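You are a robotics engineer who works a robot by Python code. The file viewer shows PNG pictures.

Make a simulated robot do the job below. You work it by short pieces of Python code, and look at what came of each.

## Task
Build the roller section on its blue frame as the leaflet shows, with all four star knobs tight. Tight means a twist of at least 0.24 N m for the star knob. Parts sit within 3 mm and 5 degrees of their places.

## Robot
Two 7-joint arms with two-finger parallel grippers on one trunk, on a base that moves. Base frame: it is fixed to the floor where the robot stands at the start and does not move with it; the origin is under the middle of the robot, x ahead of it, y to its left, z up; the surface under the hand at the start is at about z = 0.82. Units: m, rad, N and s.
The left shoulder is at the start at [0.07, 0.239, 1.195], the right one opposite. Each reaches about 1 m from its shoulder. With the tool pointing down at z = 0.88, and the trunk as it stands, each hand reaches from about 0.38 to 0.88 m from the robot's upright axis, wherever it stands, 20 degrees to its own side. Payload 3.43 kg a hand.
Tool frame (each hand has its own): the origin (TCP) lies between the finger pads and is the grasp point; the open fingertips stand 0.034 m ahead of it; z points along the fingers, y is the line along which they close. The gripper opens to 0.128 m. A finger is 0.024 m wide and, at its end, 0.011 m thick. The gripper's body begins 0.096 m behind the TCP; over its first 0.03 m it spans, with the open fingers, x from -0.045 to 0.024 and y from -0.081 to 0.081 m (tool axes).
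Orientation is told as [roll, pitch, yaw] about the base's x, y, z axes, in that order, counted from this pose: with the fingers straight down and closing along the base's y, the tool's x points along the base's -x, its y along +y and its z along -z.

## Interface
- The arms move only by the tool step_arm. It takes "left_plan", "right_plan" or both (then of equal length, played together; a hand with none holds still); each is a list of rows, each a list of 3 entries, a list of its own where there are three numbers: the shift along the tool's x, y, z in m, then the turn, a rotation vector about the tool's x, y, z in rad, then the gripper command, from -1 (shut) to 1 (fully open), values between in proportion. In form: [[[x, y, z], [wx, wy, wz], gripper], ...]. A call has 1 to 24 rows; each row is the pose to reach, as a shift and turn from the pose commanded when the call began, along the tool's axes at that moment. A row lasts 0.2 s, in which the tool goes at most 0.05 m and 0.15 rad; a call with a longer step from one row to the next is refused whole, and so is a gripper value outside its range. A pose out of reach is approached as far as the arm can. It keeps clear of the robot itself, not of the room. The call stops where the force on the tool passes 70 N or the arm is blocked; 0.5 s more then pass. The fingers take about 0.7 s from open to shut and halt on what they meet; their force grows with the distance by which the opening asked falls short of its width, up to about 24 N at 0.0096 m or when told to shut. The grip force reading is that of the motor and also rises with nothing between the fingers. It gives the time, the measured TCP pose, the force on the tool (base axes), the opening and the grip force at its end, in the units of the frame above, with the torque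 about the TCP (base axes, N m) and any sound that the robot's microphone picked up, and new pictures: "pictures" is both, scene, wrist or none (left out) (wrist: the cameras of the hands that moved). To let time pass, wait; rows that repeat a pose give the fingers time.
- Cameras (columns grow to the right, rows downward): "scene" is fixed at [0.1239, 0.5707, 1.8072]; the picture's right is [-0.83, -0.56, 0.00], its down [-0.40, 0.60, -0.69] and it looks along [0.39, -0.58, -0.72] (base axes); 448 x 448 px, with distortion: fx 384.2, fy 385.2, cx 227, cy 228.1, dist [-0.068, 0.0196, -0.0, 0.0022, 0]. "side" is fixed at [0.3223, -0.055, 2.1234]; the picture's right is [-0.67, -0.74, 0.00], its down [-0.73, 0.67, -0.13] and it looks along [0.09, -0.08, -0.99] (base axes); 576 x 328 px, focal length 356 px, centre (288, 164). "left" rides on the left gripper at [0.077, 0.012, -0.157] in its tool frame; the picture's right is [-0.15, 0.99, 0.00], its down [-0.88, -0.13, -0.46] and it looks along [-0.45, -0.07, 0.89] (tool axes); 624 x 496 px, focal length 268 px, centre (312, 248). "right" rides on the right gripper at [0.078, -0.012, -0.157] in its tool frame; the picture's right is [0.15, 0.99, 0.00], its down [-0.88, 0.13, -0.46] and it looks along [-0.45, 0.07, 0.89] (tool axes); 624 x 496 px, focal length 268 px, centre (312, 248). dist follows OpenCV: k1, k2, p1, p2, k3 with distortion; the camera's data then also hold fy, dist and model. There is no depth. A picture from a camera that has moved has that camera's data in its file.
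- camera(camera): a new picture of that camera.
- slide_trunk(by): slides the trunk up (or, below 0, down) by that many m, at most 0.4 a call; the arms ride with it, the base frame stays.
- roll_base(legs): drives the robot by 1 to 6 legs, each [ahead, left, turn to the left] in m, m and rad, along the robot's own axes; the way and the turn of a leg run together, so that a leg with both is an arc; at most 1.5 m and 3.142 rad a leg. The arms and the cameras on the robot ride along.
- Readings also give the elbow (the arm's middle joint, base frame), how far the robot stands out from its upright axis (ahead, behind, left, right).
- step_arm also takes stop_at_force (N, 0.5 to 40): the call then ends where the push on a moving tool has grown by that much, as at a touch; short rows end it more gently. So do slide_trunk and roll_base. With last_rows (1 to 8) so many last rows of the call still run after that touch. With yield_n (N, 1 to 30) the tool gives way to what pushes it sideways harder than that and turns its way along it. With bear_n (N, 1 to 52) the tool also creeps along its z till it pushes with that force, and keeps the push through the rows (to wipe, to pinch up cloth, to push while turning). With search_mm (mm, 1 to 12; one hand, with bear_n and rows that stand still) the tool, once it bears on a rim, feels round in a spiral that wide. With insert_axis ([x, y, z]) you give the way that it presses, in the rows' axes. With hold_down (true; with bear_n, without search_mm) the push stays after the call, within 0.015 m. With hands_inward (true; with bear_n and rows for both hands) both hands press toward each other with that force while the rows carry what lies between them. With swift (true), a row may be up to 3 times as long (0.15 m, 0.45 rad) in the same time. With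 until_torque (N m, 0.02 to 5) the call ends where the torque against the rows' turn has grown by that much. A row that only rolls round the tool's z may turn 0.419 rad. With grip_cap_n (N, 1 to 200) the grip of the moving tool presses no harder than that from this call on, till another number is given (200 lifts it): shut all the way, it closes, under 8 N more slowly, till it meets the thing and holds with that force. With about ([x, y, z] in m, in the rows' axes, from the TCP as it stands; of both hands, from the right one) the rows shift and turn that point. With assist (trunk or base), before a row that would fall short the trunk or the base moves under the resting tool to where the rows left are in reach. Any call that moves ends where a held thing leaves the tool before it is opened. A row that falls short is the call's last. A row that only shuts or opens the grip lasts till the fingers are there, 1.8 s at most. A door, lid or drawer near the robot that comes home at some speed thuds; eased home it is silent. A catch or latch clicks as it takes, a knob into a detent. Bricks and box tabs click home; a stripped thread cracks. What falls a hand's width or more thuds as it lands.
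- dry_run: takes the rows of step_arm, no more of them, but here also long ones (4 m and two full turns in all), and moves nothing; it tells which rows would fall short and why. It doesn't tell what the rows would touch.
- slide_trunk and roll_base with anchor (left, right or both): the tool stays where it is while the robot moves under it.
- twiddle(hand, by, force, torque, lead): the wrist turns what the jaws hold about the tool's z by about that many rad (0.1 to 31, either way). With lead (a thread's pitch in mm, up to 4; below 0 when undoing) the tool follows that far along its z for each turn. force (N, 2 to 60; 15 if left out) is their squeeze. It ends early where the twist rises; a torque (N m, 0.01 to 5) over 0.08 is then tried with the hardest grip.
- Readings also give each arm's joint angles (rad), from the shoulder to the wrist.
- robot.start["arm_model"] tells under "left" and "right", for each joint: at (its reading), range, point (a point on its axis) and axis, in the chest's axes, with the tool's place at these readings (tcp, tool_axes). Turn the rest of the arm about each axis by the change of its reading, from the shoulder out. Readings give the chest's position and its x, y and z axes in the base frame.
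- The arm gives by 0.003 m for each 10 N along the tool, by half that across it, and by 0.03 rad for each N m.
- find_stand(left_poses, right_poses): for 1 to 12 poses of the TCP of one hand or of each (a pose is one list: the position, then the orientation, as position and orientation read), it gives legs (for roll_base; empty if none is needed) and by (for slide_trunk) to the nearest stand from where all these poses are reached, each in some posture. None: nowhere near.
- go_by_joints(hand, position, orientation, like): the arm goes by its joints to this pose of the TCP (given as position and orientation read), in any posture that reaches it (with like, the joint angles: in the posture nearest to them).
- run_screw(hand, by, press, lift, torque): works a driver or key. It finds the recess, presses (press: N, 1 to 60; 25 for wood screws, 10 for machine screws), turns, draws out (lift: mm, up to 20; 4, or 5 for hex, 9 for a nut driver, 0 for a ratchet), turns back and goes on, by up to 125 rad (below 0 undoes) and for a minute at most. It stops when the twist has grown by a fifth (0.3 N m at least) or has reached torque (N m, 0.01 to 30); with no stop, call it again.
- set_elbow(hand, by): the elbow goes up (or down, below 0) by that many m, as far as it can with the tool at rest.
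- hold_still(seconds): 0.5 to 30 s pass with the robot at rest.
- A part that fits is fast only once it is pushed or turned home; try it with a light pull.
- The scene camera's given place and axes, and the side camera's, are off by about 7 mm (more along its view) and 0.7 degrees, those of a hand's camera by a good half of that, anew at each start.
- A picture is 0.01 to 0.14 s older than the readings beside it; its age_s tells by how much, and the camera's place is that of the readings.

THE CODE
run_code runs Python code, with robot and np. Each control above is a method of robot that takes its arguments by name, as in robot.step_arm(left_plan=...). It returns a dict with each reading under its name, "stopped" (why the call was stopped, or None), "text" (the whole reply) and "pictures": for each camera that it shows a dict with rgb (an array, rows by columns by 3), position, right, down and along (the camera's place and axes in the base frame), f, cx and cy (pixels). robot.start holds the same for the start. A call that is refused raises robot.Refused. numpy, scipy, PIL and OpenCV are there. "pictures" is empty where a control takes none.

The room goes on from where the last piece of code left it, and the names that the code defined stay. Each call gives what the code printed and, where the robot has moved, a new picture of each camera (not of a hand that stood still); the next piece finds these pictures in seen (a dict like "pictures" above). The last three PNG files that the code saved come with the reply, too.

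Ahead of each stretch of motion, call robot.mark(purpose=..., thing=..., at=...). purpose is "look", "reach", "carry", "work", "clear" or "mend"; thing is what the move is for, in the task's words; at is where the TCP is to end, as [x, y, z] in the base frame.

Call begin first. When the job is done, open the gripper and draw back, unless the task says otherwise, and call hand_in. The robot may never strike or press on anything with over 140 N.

Request:
begin()

```text
The code runs in /workdir/runs/start0.
time: 0.0
left_position: [0.5825, 0.1539, 1.1763]
left_orientation: [0.001, 0.001, 0.003]
left_force: [-0.3, -0.5, -0.3]
left_ft_torque: [-0.03, 0.0, -0.01]
left_finger_gap: 0.1282
left_gripper_force: 0.1
left_joint angles: [1.798, 0.548, -1.295, 1.693, -1.319, 1.929, -1.922]
left_elbow: [0.4409, 0.4376, 1.2904]
right_position: [0.4755, -0.3468, 1.1716]
right_orientation: [-0.001, 0.002, -0.001]
right_force: [0.2, 0.8, -0.3]
right_ft_torque: [-0.01, -0.05, 0.03]
right_finger_gap: 0.1281
right_gripper_force: 0.0
right_joint angles: [1.777, 1.047, -1.194, 2.026, -1.208, 2.011, -2.061]
right_elbow: [0.2997, -0.5928, 1.2552]
trunk travel left (down, up): [-0.675, 0.265]
robot x, y, heading: [0.0013, 0.0008, 0.001]
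stands out: [0.634, 0.299, 0.514, 0.677]
chest position: [0.005, -0.0015, 1.1946]
chest axes: [[1.0, 0.0, -0.004], [0.0, 1.0, 0.0008], [0.004, -0.0008, 1.0]]
at 0 s; pictures: scene, right, left, side
```

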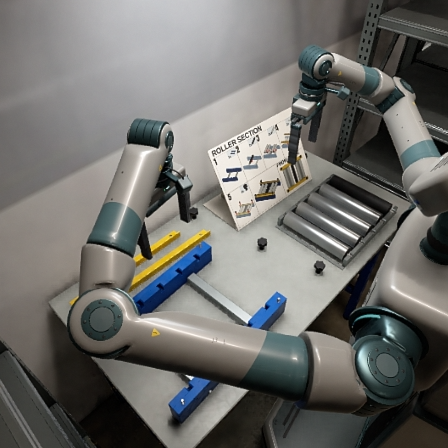

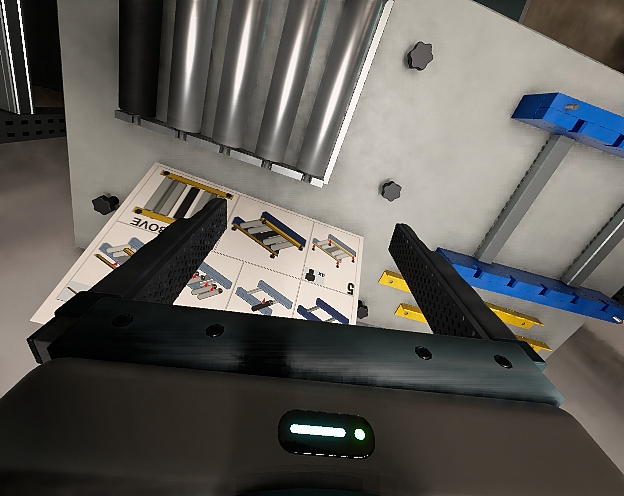

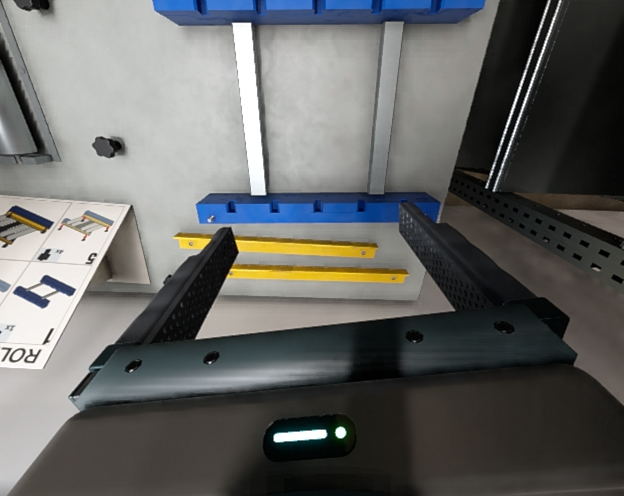

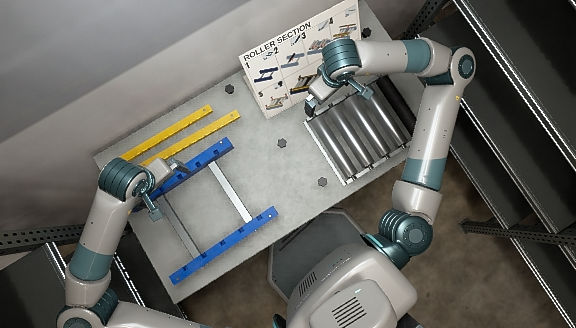

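```python
from PIL import Image
import cv2, os
print(os.getcwd())
P=robot.start["pictures"]
for k,v in P.items():
    print(k, v['rgb'].shape, {a:b for a,b in v.items() if a!='rgb'})
def up(img,box,s,name,rot=0):
    x0,y0,x1,y1=box
    im=Image.fromarray(img[y0:y1,x0:x1]).resize(((x1-x0)*s,(y1-y0)*s),Image.BICUBIC)
    if rot: im=im.rotate(rot,expand=True)
    im.save(name)
up(P['scene']['rgb'],(195,100,325,240),7,'a.png')
up(P['right']['rgb'],(20,150,380,340),3,'b.png',180)
up(P['side']['rgb'],(230,0,380,130),7,'c.png')
print(robot.start['arm_model'])
print(robot.start.keys())
```

```text
/workdir/runs/start0
scene (448, 448, 3) {'position': array([0.1239, 0.5707, 1.8072]), 'right': array([-0.8315, -0.5555,  0.    ]), 'down': array([-0.4   ,  0.5987, -0.6939]), 'along': array([ 0.3855, -0.577 , -0.72  ]), 'f': 384.2, 'cx': 227.0, 'cy': 228.1, 'fy': 385.2, 'dist': array([-0.068 ,  0.0196, -0.    ,  0.0022,  0.    ]), 'model': 'radial', 'age_s': 0.088}
right (496, 624, 3) {'position': array([ 0.3984, -0.3575,  1.3294]), 'right': array([-0.1458,  0.9893,  0.0024]), 'down': array([0.8812, 0.1287, 0.4549]), 'along': array([ 0.4498,  0.0684, -0.8905]), 'f': 268.5, 'cx': 312.0, 'cy': 248.0, 'age_s': 0.028}
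left (496, 624, 3) {'position': array([0.5055, 0.1639, 1.3324]), 'right': array([ 1.460e-01,  9.893e-01, -3.000e-04]), 'down': array([ 0.8807, -0.1298,  0.4556]), 'along': array([ 0.4507, -0.0668, -0.8902]), 'f': 268.5, 'cx': 312.0, 'cy': 248.0, 'age_s': 0.033}
side (328, 576, 3) {'position': array([ 0.3223, -0.055 ,  2.1234]), 'right': array([-0.6736, -0.7391,  0.    ]), 'down': array([-0.7332,  0.6683, -0.1257]), 'along': array([ 0.0929, -0.0847, -0.9921]), 'f': 356.3, 'cx': 288.0, 'cy': 164.0, 'age_s': 0.076}
{'left': {'at': [1.79734, 0.54751, -1.29573, 1.69349, -1.31877, 1.92824, -1.92178], 'range': [[-1.15192, 2.96706], [-0.40143, 2.56563], [-2.56563, 2.56563], [0.03491, 2.51327], [-2.86234, 2.86234], [-2.00713, 2.00713], [-3.00197, 3.00197]], 'point': [[0.0652, 0.1642, 0.0005], [0.0653, 0.2404, 0.0004], [0.1721, 0.3073, 0.0254], [0.4353, 0.4366, 0.0962], [0.4984, 0.3555, 0.142], [0.5718, 0.1544, 0.2228], [0.5722, 0.1543, 0.1678]], 'axis': [[0.0, -1.0, 0.0008], [-0.2284, 0.0008, 0.9736], [-0.8313, -0.5207, -0.1946], [0.3575, -0.2327, -0.9045], [-0.3206, 0.879, -0.3529], [0.9386, 0.345, 0.0066], [-0.0073, 0.0007, 1.0]], 'slides': [False, False, False, False, False, False, False], 'tcp': [0.5735, 0.1542, -0.0132], 'tool_axes': [[-1.0, -0.0012, -0.0073], [-0.0012, 1.0, -0.0007], [0.0073, -0.0007, -1.0]]}, 'right': {'at': [1.77727, 1.04737, -1.19398, 2.02615, -1.20847, 2.01027, -2.06141], 'range': [[-1.15192, 2.96706], [-0.40143, 2.56563], [-2.56563, 2.56563], [0.03491, 2.51327], [-2.86234, 2.86234], [-2.00713, 2.00713], [-3.00197, 3.00197]], 'point': [[0.0652, -0.1623, 0.0008], [0.0652, -0.2385, 0.0008], [0.1281, -0.3498, 0.0143], [0.2978, -0.5943, 0.0631], [0.368, -0.527, 0.1198], [0.4649, -0.3442, 0.2177], [0.4653, -0.3443, 0.1627]], 'axis': [[0.0, -1.0, 0.0008], [0.2089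, -0.0008, -0.9779], [0.4887, -0.8661, 0.1051], [-0.5059, -0.1832, 0.8429], [0.4234, 0.7986, 0.4277], [-0.8821, 0.4711, -0.0065], [0.0069, -0.0009, -1.0]], 'slides': [False, False, False, False, False, False, False], 'tcp': [0.4665, -0.3444, -0.0183], 'tool_axes': [[-1.0, -0.0001, -0.0069], [-0.0001, 1.0, -0.0009], [0.0069, -0.0009, -1.0]]}}
dict_keys(['stopped', 'text', 'time', 'left_position', 'left_orientation', 'left_force', 'left_ft_torque', 'left_finger_gap', 'left_gripper_force', 'left_joint angles', 'left_elbow', 'right_position', 'right_orientation', 'right_force', 'right_ft_torque', 'right_finger_gap', 'right_gripper_force', 'right_joint angles', 'right_elbow', 'trunk travel left (down, up)', 'robot x, y, heading', 'stands out', 'chest position', 'chest axes', 'pictures', 'arm_model'])
at 0 s; pictures: a.png, b.png, c.png
```

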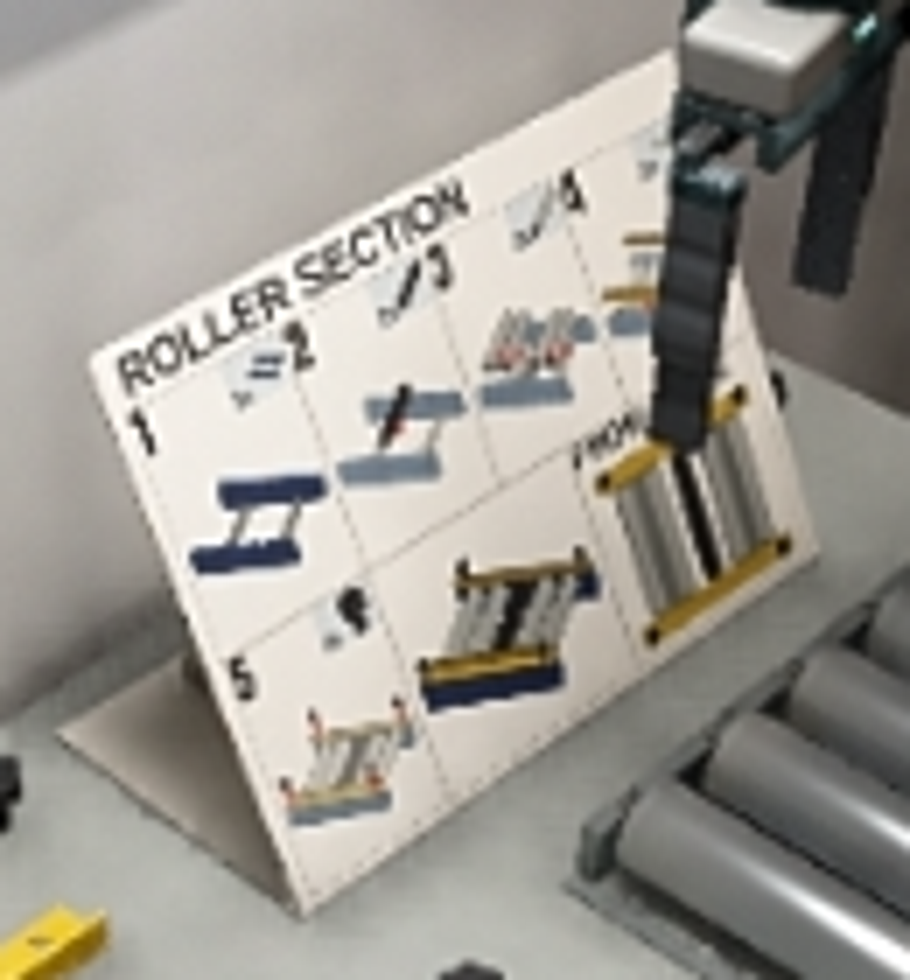

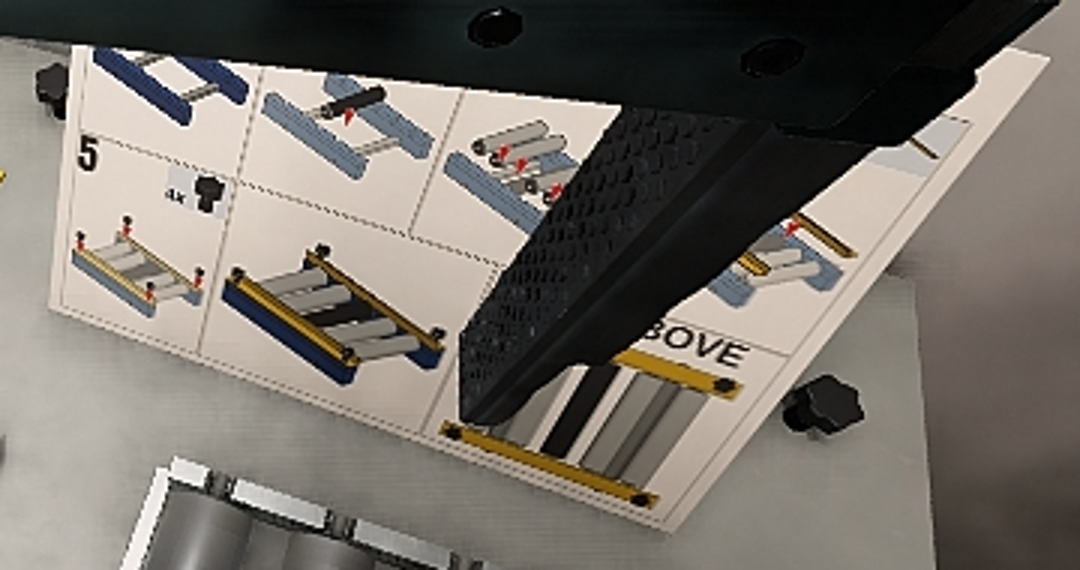

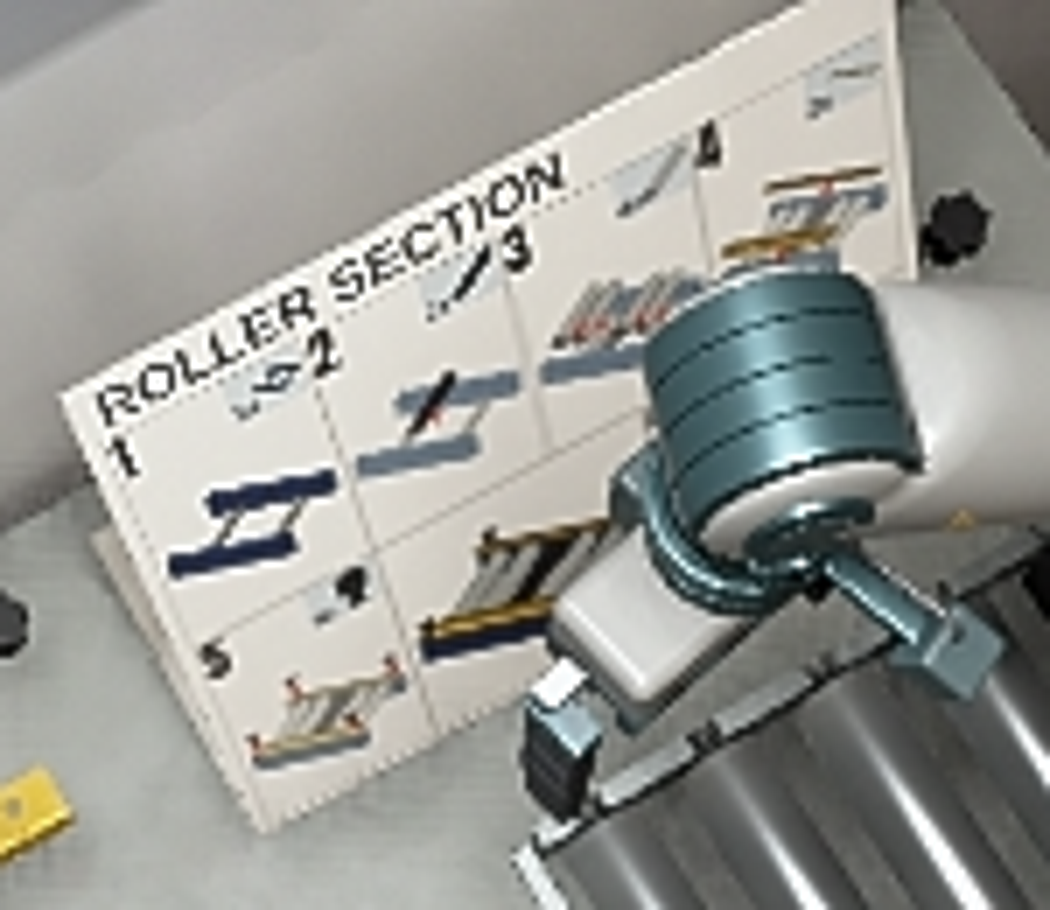

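```python
up(P['side']['rgb'],(90,70,350,310),4,'a.png')
up(P['left']['rgb'],(140,0,500,310),3,'b.png')
up(P['right']['rgb'],(80,0,450,230),3,'c.png')
```

```text
at 0 s; pictures: a.png, b.png, c.png
```

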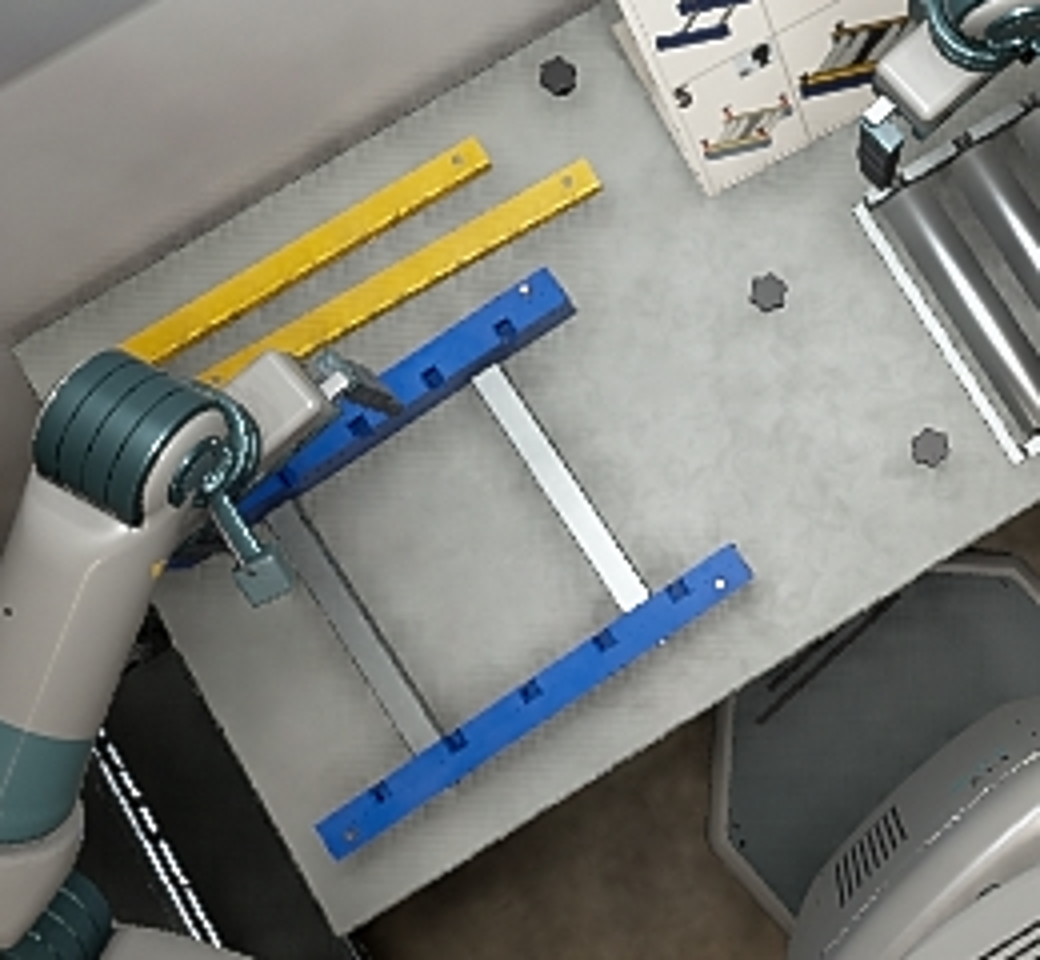

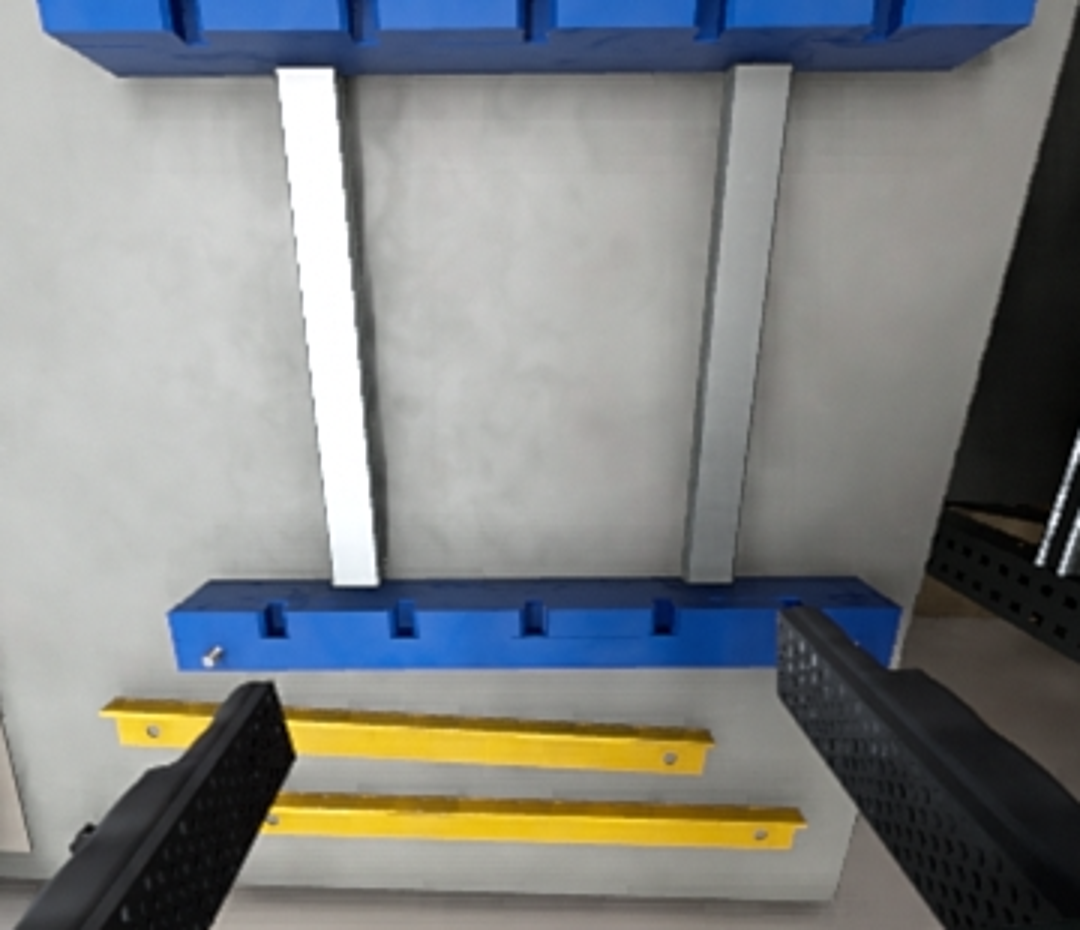

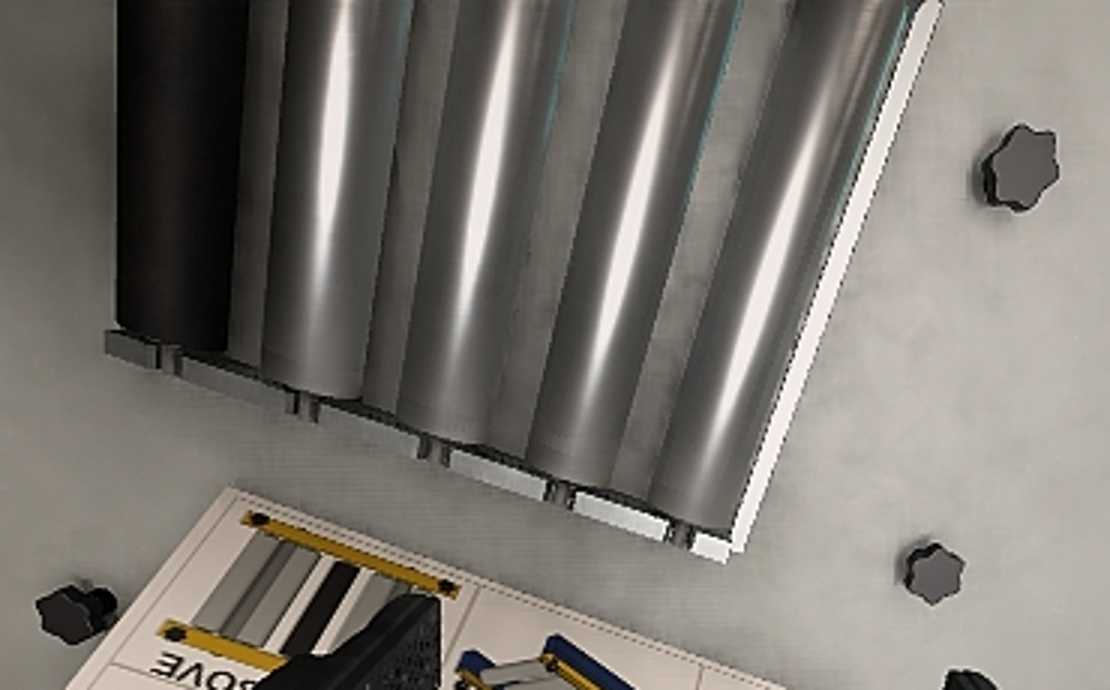

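```python
from scipy.spatial.transform import Rotation as Rot
from scipy.optimize import least_squares
def ray(c,u,v):
    fy=c.get('fy',c['f'])
    if 'dist' in c and c['dist'] is not None:
        K=np.array([[c['f'],0,c['cx']],[0,fy,c['cy']],[0,0,1]])
        p=cv2.undistortPoints(np.array([[[u,v]]],float),K,np.array(c['dist'],float))[0,0]
        x,y=p
    else:
        x=(u-c['cx'])/c['f']; y=(v-c['cy'])/fy
    d=x*np.array(c['right'])+y*np.array(c['down'])+np.array(c['along'])
    return np.array(c['position'],float), d/np.linalg.norm(d)
def onz(c,u,v,z):
    o,d=ray(c,u,v); return o+d*(z-o[2])/d[2]
def proj(c,p):
    q=np.array(p,float)-c['position']
    x=q@c['right'];y=q@c['down'];z=q@c['along']
    x=x/z;y=y/z
    if 'dist' in c and c['dist'] is not None:
        k1,k2,p1,p2,k3=c['dist']; r2=x*x+y*y; k=1+k1*r2+k2*r2**2+k3*r2**3
        x,y=x*k+2*p1*x*y+p2*(r2+2*x*x), y*k+p1*(r2+2*y*y)+2*p2*x*y
    return np.array([c['cx']+c['f']*x, c['cy']+c.get('fy',c['f'])*y]).T
def tri(obs):
    A=np.zeros((3,3));b=np.zeros(3)
    for c,u,v in obs:
        o,d=ray(c,u,v);M=np.eye(3)-np.outer(d,d);A+=M;b+=M@o
    p=np.linalg.solve(A,b)
    return p,[np.round(proj(c,p)-[u,v],1) for c,u,v in obs]
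from PIL import ImageDraw
def grid(img,box,s,name,step=10,gain=1.0,gamma=1.0,pts=None):
    x0,y0,x1,y1=box
    a=img[y0:y1,x0:x1].astype(float)/255
    a=(np.clip(a*gain,0,1)**gamma*255).astype(np.uint8)
    im=Image.fromarray(a).resize(((x1-x0)*s,(y1-y0)*s),Image.BICUBIC)
    d=ImageDraw.Draw(im)
    for x in range((x0//step+1)*step,x1,step):
        X=(x-x0+0.5)*s; d.line([(X,0),(X,8)],fill=(255,0,0)); d.text((X+2,8),str(x),fill=(255,0,0))
    for y in range((y0//step+1)*step,y1,step):
        Y=(y-y0+0.5)*s; d.line([(0,Y),(8,Y)],fill=(255,0,0)); d.text((10,Y-4),str(y),fill=(255,0,0))
    if pts is not None:
        for u,v in pts:
            X=(u-x0+0.5)*s;Y=(v-y0+0.5)*s
            d.line([(X-4,Y),(X+4,Y)],fill=(255,0,255)); d.line([(X,Y-4),(X,Y+4)],fill=(255,0,255))
    im.save(name)
P0={k:dict(v) for k,v in P.items()}
grid(P['scene']['rgb'],(110,190,310,430),4,'a.png')
grid(P['scene']['rgb'],(250,150,420,290),6,'b.png')
grid(P['right']['rgb'],(370,70,624,370),4,'c.png')
```

```text
at 0 s; pictures: a.png, b.png, c.png
```

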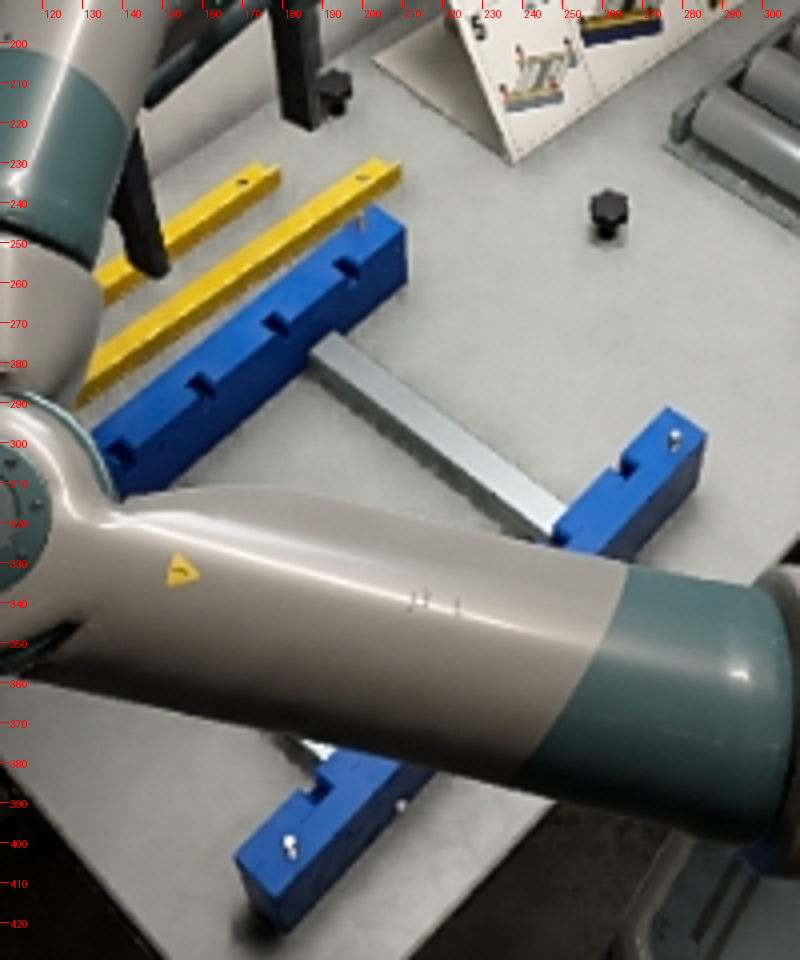

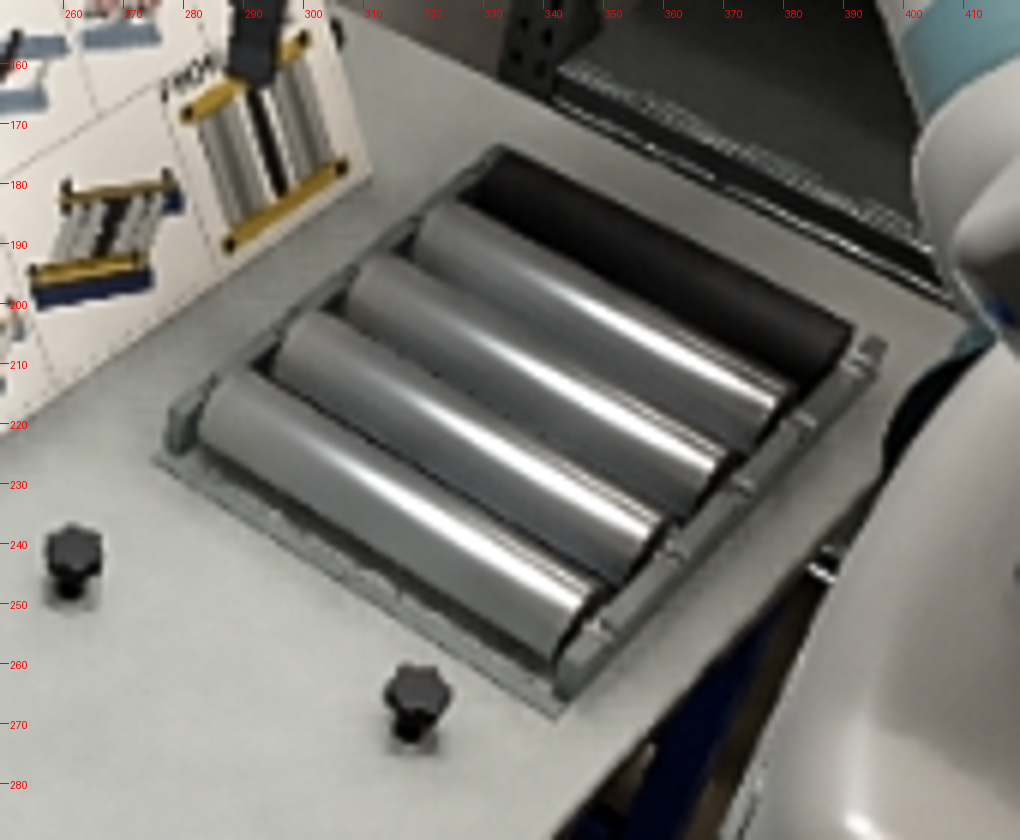

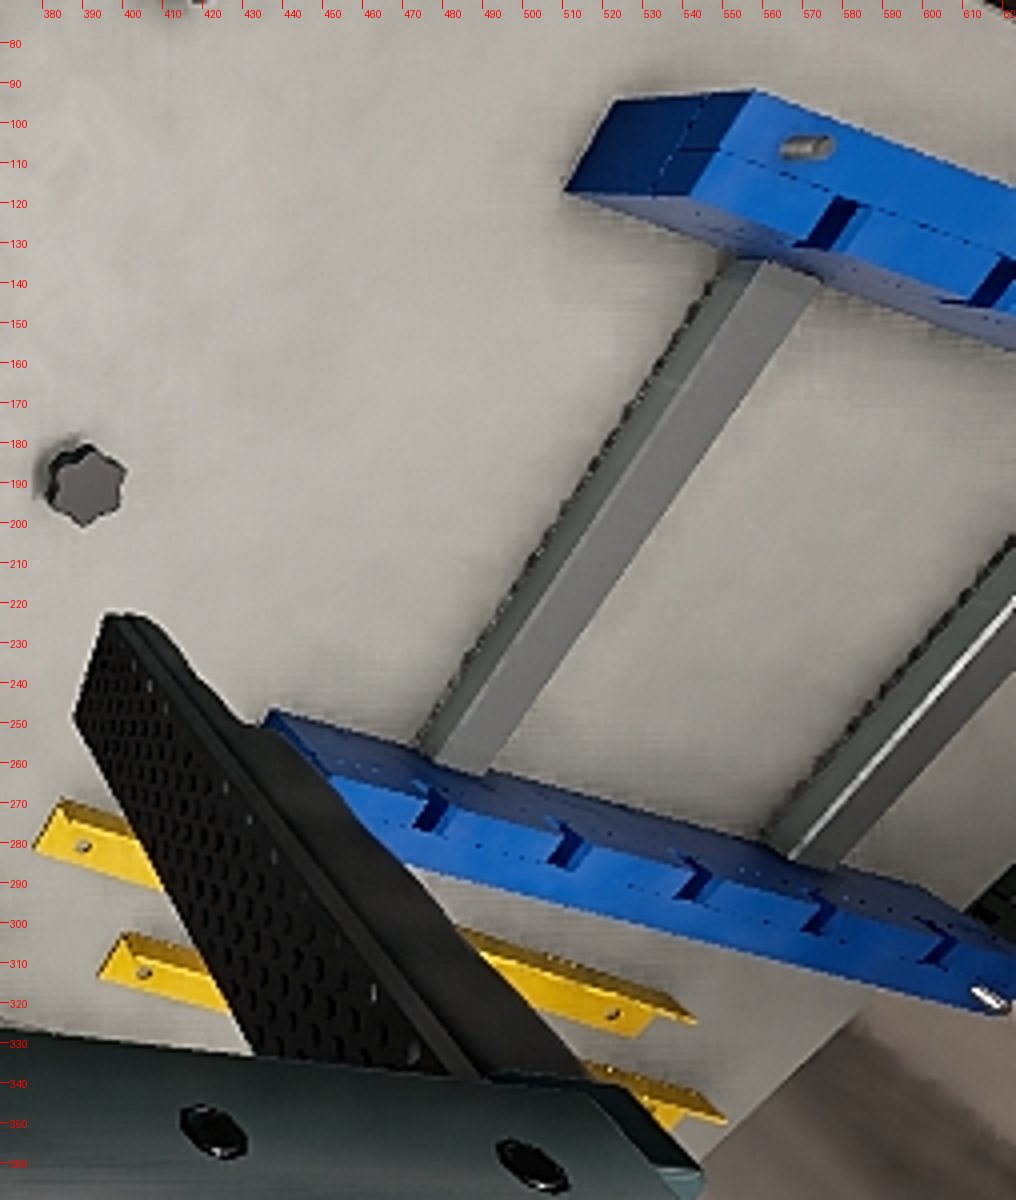

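```python
grid(P['left']['rgb'],(160,180,300,290),7,'a.png')
grid(P['left']['rgb'],(320,180,460,300),7,'b.png')
grid(P['left']['rgb'],(0,0,250,200),4,'c.png')
```

```text
at 0 s; pictures: a.png, b.png, c.png
```

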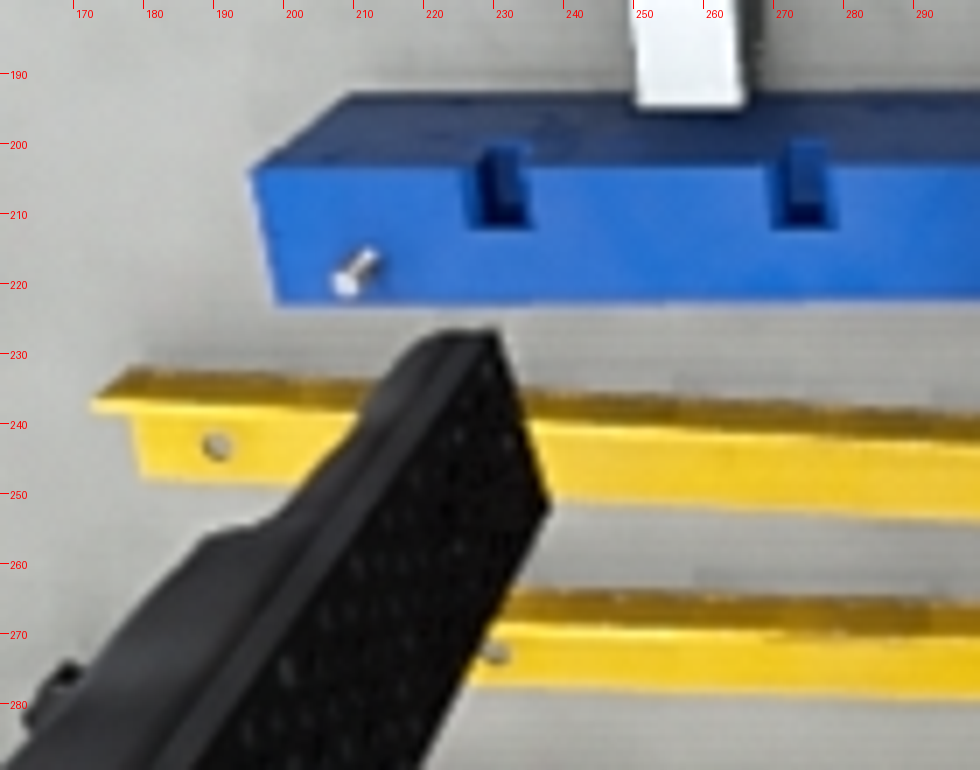

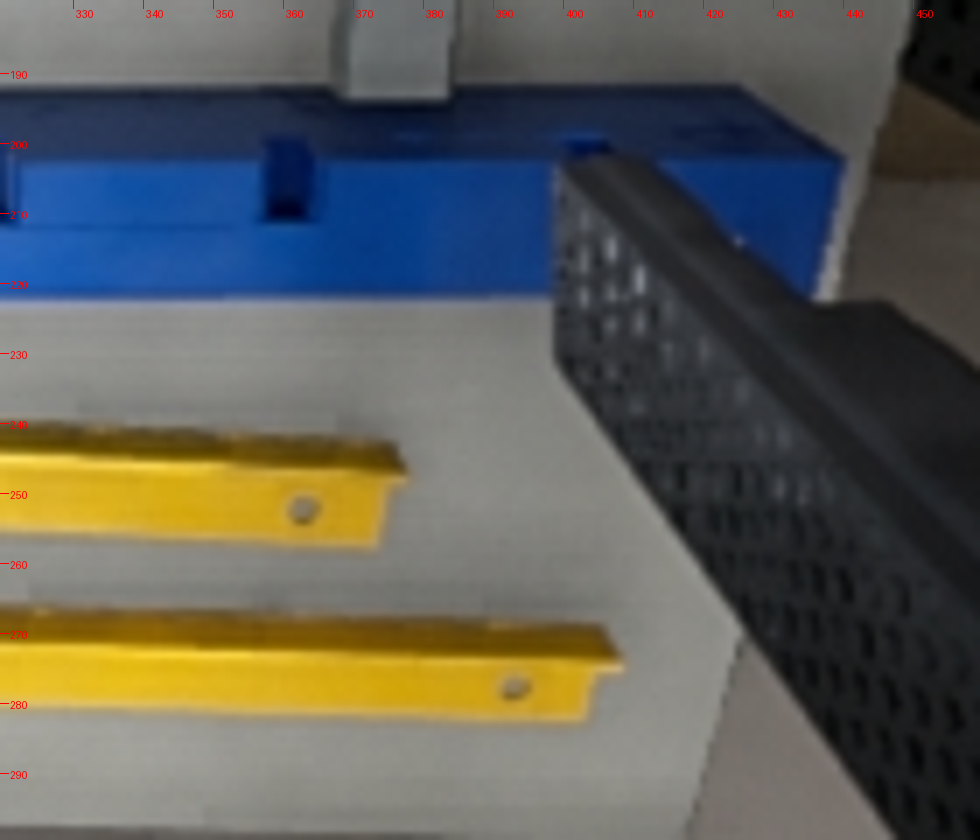

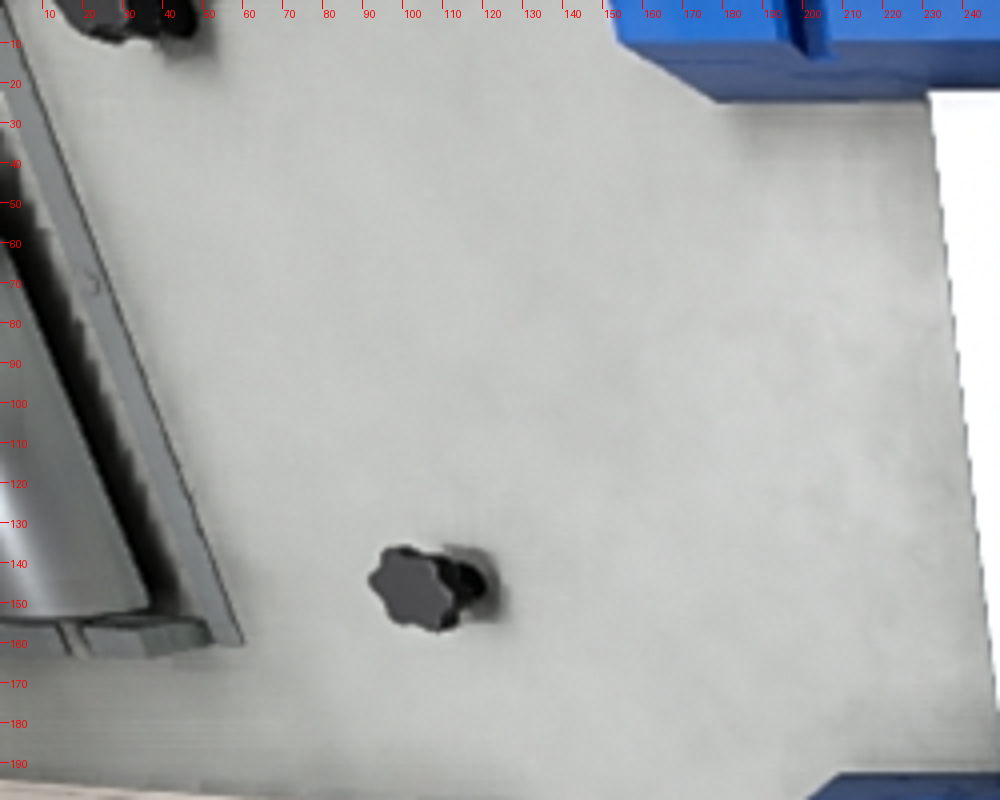

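```python
grid(P['side']['rgb'],(185,75,305,190),8,'a.png')
grid(P['side']['rgb'],(160,170,340,295),6,'b.png')
grid(P['side']['rgb'],(295,60,425,195),7,'c.png')
```

```text
at 0 s; pictures: a.png, b.png, c.png
```

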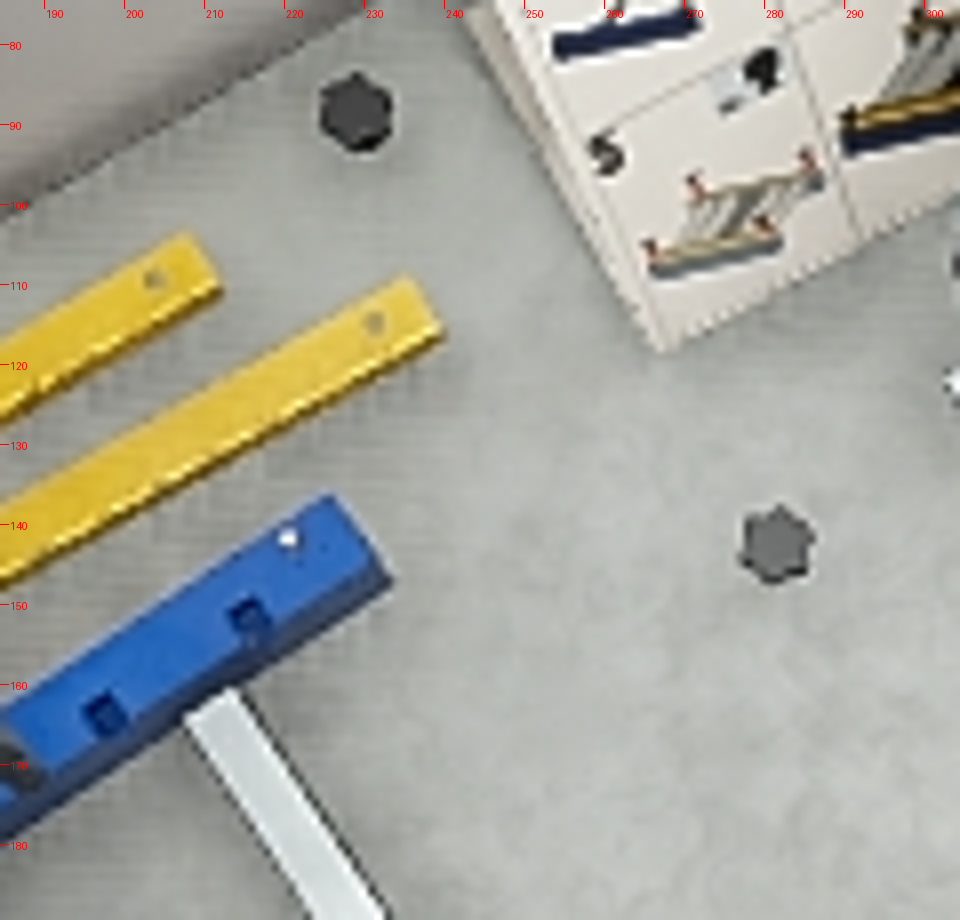

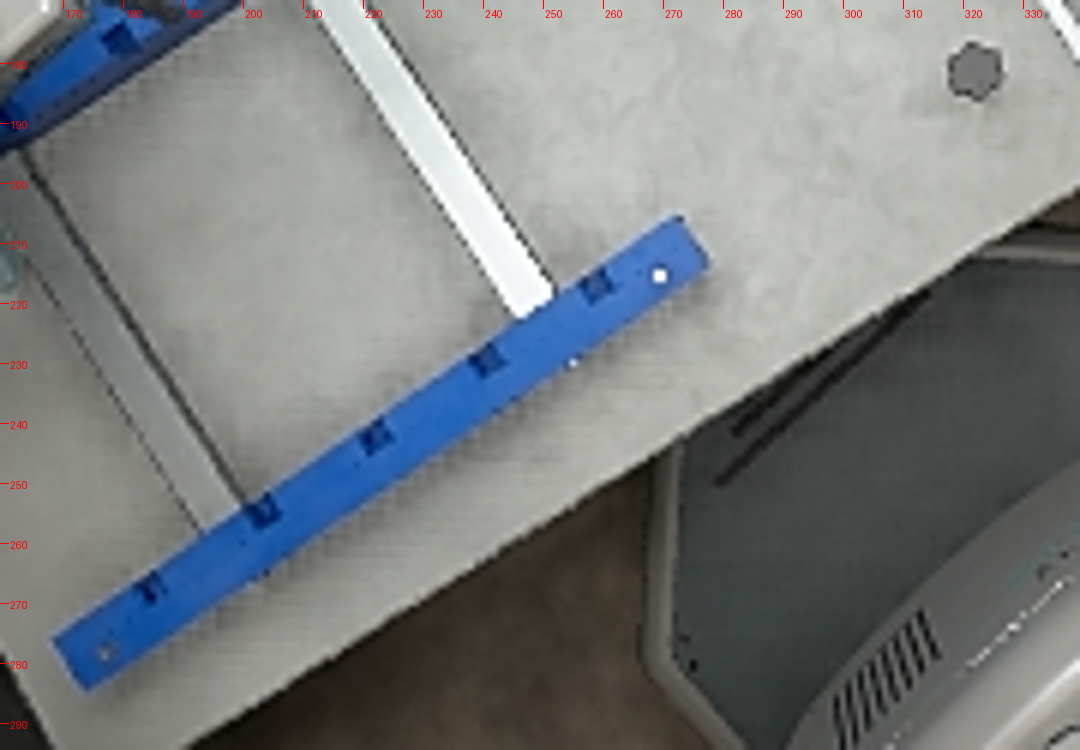

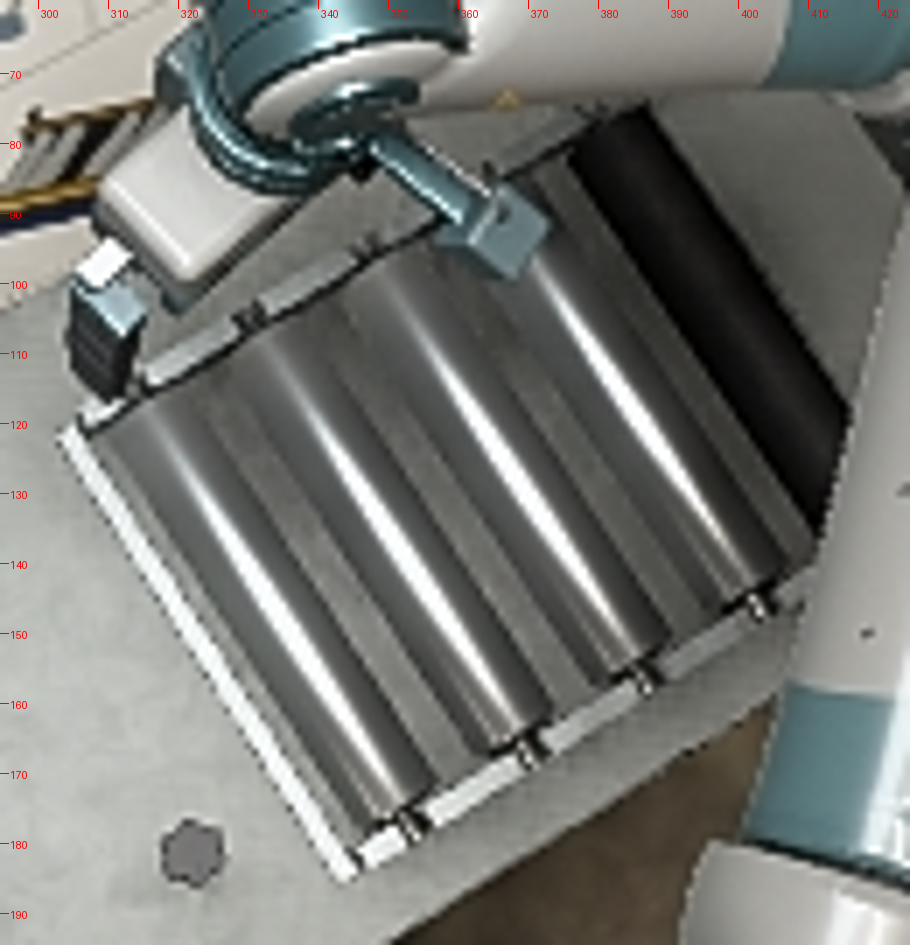

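```python
IM={k+'0':(k,P0[k]) for k in P0}
OBS=[]
def ob(name,**kw):
    for im,uv in kw.items():
        w=uv[2] if len(uv)>2 else 0.6
        OBS.append((name,im,uv[0],uv[1],w))
ob('sFR',left0=(208.9,219.9),side0=(220.6,141.75),scene0=(199.7,242.7,1.2))
ob('FtoR',left0=(199.1,223.1),side0=(225.9,136.1),scene0=(203.2,240.7,1))
ob('FtiR',left0=(195.2,203.8),side0=(231.4,144.9),scene0=(211,246.5),right0=(452,263.2,1.5))
ob('FbiR',left0=(209.5,192.9),side0=(233.6,147.2),scene0=(211.2,260.2),right0=(437.5,246.7))
ob('NtiR',left0=(154,10),right0=(542.5,118.2),side0=(272.8,205),scene0=(276.5,291))
ob('NtoR',right0=(558.2,91.7),side0=(278,213.7),scene0=(286.2,297.7))
ob('NbiR',left0=(178.5,25),right0=(510.5,117))
ob('sNR',right0=(575,106),side0=(269.5,215.3),scene0=(278.2,298))
ob('NtiL',side0=(168,275.8),scene0=(168.2,403.7),left0=(483.5,7.8))
ob('NtoL',side0=(174,284.8),scene0=(178.5,413.2,1))
ob('sNL',side0=(177.2,278.2),scene0=(182,400.2))
ob('kA',left0=(102.2,147),right0=(391.5,191.2),side0=(281.6,142.5),scene0=(262,240.8))
ob('kB',right0=(421.2,54.5),side0=(322,181.3),scene0=(319.2,263.8))
ob('kC',side0=(229,88.2),scene0=(193.2,210.7,1))
ob('kD',side0=(366.4,31.8,1),right0=(102.2,204.5,1))
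ob('b1R',left0=(190.5,243.1),right0=(390.2,281),side0=(231.2,114.7),scene0=(200,234))
ob('b1L',left0=(362.8,252.2),right0=(522.7,323))
ob('b2R',left0=(230.2,272.6),right0=(405.5,312.5),side0=(203.7,109.4),scene0=(170.2,235))
ob('leafL',side0=(267,118.2),scene0=(238,229.6),right0=(363.3,236.7,1),left0=(130.5,205,1.5))
ob('trayFL',left0=(60.5,160.3),right0=(327.5,183.5,1),side0=(302,121.7),scene0=(274.8,225.8,1))
CAMS=['scene','side','left','right']
CORR={k:np.zeros(6) for k in CAMS}
def corr(c,x):
    R=np.array([c['right'],c['down'],c['along']],float).T
    U,_,Vt=np.linalg.svd(R);R=U@Vt
    R2=R@Rot.from_rotvec(x[3:]).as_matrix()
    d={k:v for k,v in c.items()}
    d['position']=np.array(c['position'])+R@x[:3]; d['right'],d['down'],d['along']=R2.T
    return d
def cam(im): 
    k,c=IM[im]; return corr(c,CORR[k])
PT={}
def BA(extra=None,verbose=True):
    names=sorted({o[0] for o in OBS})
    for n in names:
        if n not in PT:
            PT[n]=tri([(cam(o[1]),o[2],o[3]) for o in OBS if o[0]==n])[0]
    x0=np.concatenate([CORR[k] for k in CAMS]+[PT[n] for n in names])
    idx={n:24+3*i for i,n in enumerate(names)}
    def res(x):
        cs={im:corr(c,x[6*CAMS.index(k):6*CAMS.index(k)+6]) for im,(k,c) in IM.items()}
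        r=[]
        for n,im,u,v,w in OBS:
            r+=list((proj(cs[im],x[idx[n]:idx[n]+3])-[u,v])/w)
        for i,k in enumerate(CAMS):
            s=(0.005,0.008) if i<2 else (0.0025,0.005)
            r+=list(x[6*i:6*i+3]/s[0])+list(x[6*i+3:6*i+6]/s[1])
        if extra: r+=list(extra({n:x[idx[n]:idx[n]+3] for n in names}))
        return np.array(r)
    s=least_squares(res,x0,loss='soft_l1',f_scale=1.5)
    for i,k in enumerate(CAMS): CORR[k]=s.x[6*i:6*i+6]
    for n in names: PT[n]=s.x[idx[n]:idx[n]+3]
    if verbose:
        for k in CAMS: print(k,np.round(CORR[k][:3]*1000,1),np.round(np.degrees(CORR[k][3:]),2))
        for n in names: print(n,np.round(PT[n],4),[ (o[1],*np.round(proj(cam(o[1]),PT[n])-[o[2],o[3]],1).tolist()) for o in OBS if o[0]==n])
BA()
```

```text
scene [-4.9  1.1 -1.7] [-0.31 -0.16  0.35]
side [0.1 0.1 0.7] [-0.33  0.16 -0.12]
left [-1.2 -0.9 -1.8] [-0.02 -0.06 -0.16]
right [-0.2  0.5  1.5] [-0.11 -0.16  0.02]
FbiR [ 0.6165 -0.0565  0.8195] [('left0', 0.1, 0.1), ('side0', 0.2, 0.3), ('scene0', 0.0, -0.1), ('right0', -0.0, 0.0)]
FtiR [ 0.6155 -0.0573  0.8884] [('left0', 0.0, -0.3), ('side0', -0.2, -0.6), ('scene0', -0.2, -0.2), ('right0', 0.3, -0.6)]
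FtoR [ 0.6509 -0.0627  0.8885] [('left0', -0.1, -0.2), ('side0', -0.1, -0.2), ('scene0', -0.4, -0.0)]
NbiR [ 0.3609 -0.0214  0.8195] [('left0', -0.0, 0.1), ('right0', 0.0, -0.1)]
NtiL [0.4198 0.3944 0.8897] [('side0', 0.1, 0.3), ('scene0', -0.4, -0.1), ('left0', -0.1, -0.1)]
NtiR [ 0.3612 -0.0213  0.8904] [('left0', -0.1, -0.3), ('right0', -0.3, 0.0), ('side0', -0.8, 0.2), ('scene0', -0.3, -0.1)]
NtoL [0.3851 0.3976 0.8913] [('side0', -0.1, -0.0), ('scene0', 0.1, 0.0)]
NtoR [ 0.3264 -0.0168  0.8902] [('right0', -0.0, -0.0), ('side0', -0.2, -0.0), ('scene0', 0.1, -0.0)]
b1L [0.7915 0.2316 0.817 ] [('left0', -0.0, 0.1), ('right0', 0.0, -0.1)]
b1R [ 0.7163 -0.1315  0.8188] [('left0', 0.1, 0.2), ('right0', 0.0, 0.0), ('side0', 0.1, 0.1), ('scene0', 0.3, 0.0)]
b2R [ 0.8009 -0.0689  0.8183] [('left0', 0.0, 0.2), ('right0', 0.0, 0.1), ('side0', 0.2, 0.1), ('scene0', 0.1, 0.4)]
kA [ 0.5069 -0.1973  0.8521] [('left0', 0.2, 0.0), ('right0', 0.1, -0.1), ('side0', 0.1, -0.2), ('scene0', 0.1, -0.4)]
kB [ 0.3055 -0.2104  0.8521] [('right0', 0.1, 0.1), ('side0', 0.3, -0.2), ('scene0', 0.3, 0.2)]
kC [ 0.7895 -0.1899  0.8466] [('side0', 0.0, 0.0), ('scene0', -0.1, -0.0)]
kD [ 0.605  -0.7125  0.8587] [('side0', -0.2, -0.0), ('right0', -0.1, -0.1)]
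leafL [ 0.6159 -0.2195  0.8217] [('side0', -0.3, 0.4), ('scene0', -0.1, -0.0), ('right0', -0.6, 0.1), ('left0', -0.7, -0.4)]
sFR [ 0.6424 -0.0356  0.906 ] [('left0', -0.1, 0.1), ('side0', 0.0, 0.1), ('scene0', -0.1, 0.8)]
sNL [0.3936 0.3723 0.9017] [('side0', -0.1, -0.0), ('scene0', 0.0, 0.0)]
sNR [0.3415 0.0058 0.9037] [('right0', 0.1, 0.1), ('side0', 0.3, -0.3), ('scene0', 0.0, 0.2)]
trayFL [ 0.5178 -0.3103  0.819 ] [('left0', 0.0, 0.1), ('right0', 0.1, 0.0), ('side0', 0.3, 0.1), ('scene0', -0.1, -0.2)]
at 0 s; pictures: none, as the robot has not moved
```

```python
def ortho(c,cen,yaw,z,ext,res=0.0005,gain=1,gamma=1):
    # picture: up = local +x, right = local -y ; ext=(xmin,xmax,ymin,ymax)
    xs=np.arange(ext[1],ext[0],-res); ys=np.arange(ext[3],ext[2],-res)
    Y,X=np.meshgrid(ys,xs)
    cy,sy=np.cos(yaw),np.sin(yaw)
    W=np.stack([cen[0]+cy*X-sy*Y,cen[1]+sy*X+cy*Y,np.full_like(X,z)],-1)
    uv=proj(c,W.reshape(-1,3)).reshape(X.shape+(2,)).astype(np.float32)
    im=cv2.remap(c['rgb'],uv[...,0],uv[...,1],cv2.INTER_CUBIC)
    im=(np.clip(im/255*gain,0,1)**gamma*255).astype(np.uint8)
    im=Image.fromarray(im); d=ImageDraw.Draw(im)
    st=0.01 if res<0.0004 else 0.025
    for k in range(int(np.ceil(ext[2]/st)),int(ext[3]/st)+1):
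        u=(ext[3]-k*st)/res; d.line([(u,0),(u,8)],fill=(255,0,0)); d.text((u-8,9),'%d'%round(k*st*1000),fill=(255,0,0))
    for k in range(int(np.ceil(ext[0]/st)),int(ext[1]/st)+1):
        v=(ext[1]-k*st)/res; d.line([(0,v),(8,v)],fill=(255,0,0)); d.text((10,v-5),'%d'%round(k*st*1000),fill=(255,0,0))
    return im
FC=np.array([0.5177,0.1686]); FY=np.radians(-8.0)
ortho(cam('left0'),FC,FY,0.889,(-0.2,0.2,-0.25,0.25)).save('a.png')
ortho(cam('side0'),FC,FY,0.889,(-0.2,0.2,-0.25,0.25)).save('b.png')
ortho(cam('right0'),FC,FY,0.889,(-0.2,0.2,-0.25,0.25)).save('c.png')
```

```text
at 0 s; pictures: a.png, b.png, c.png
```

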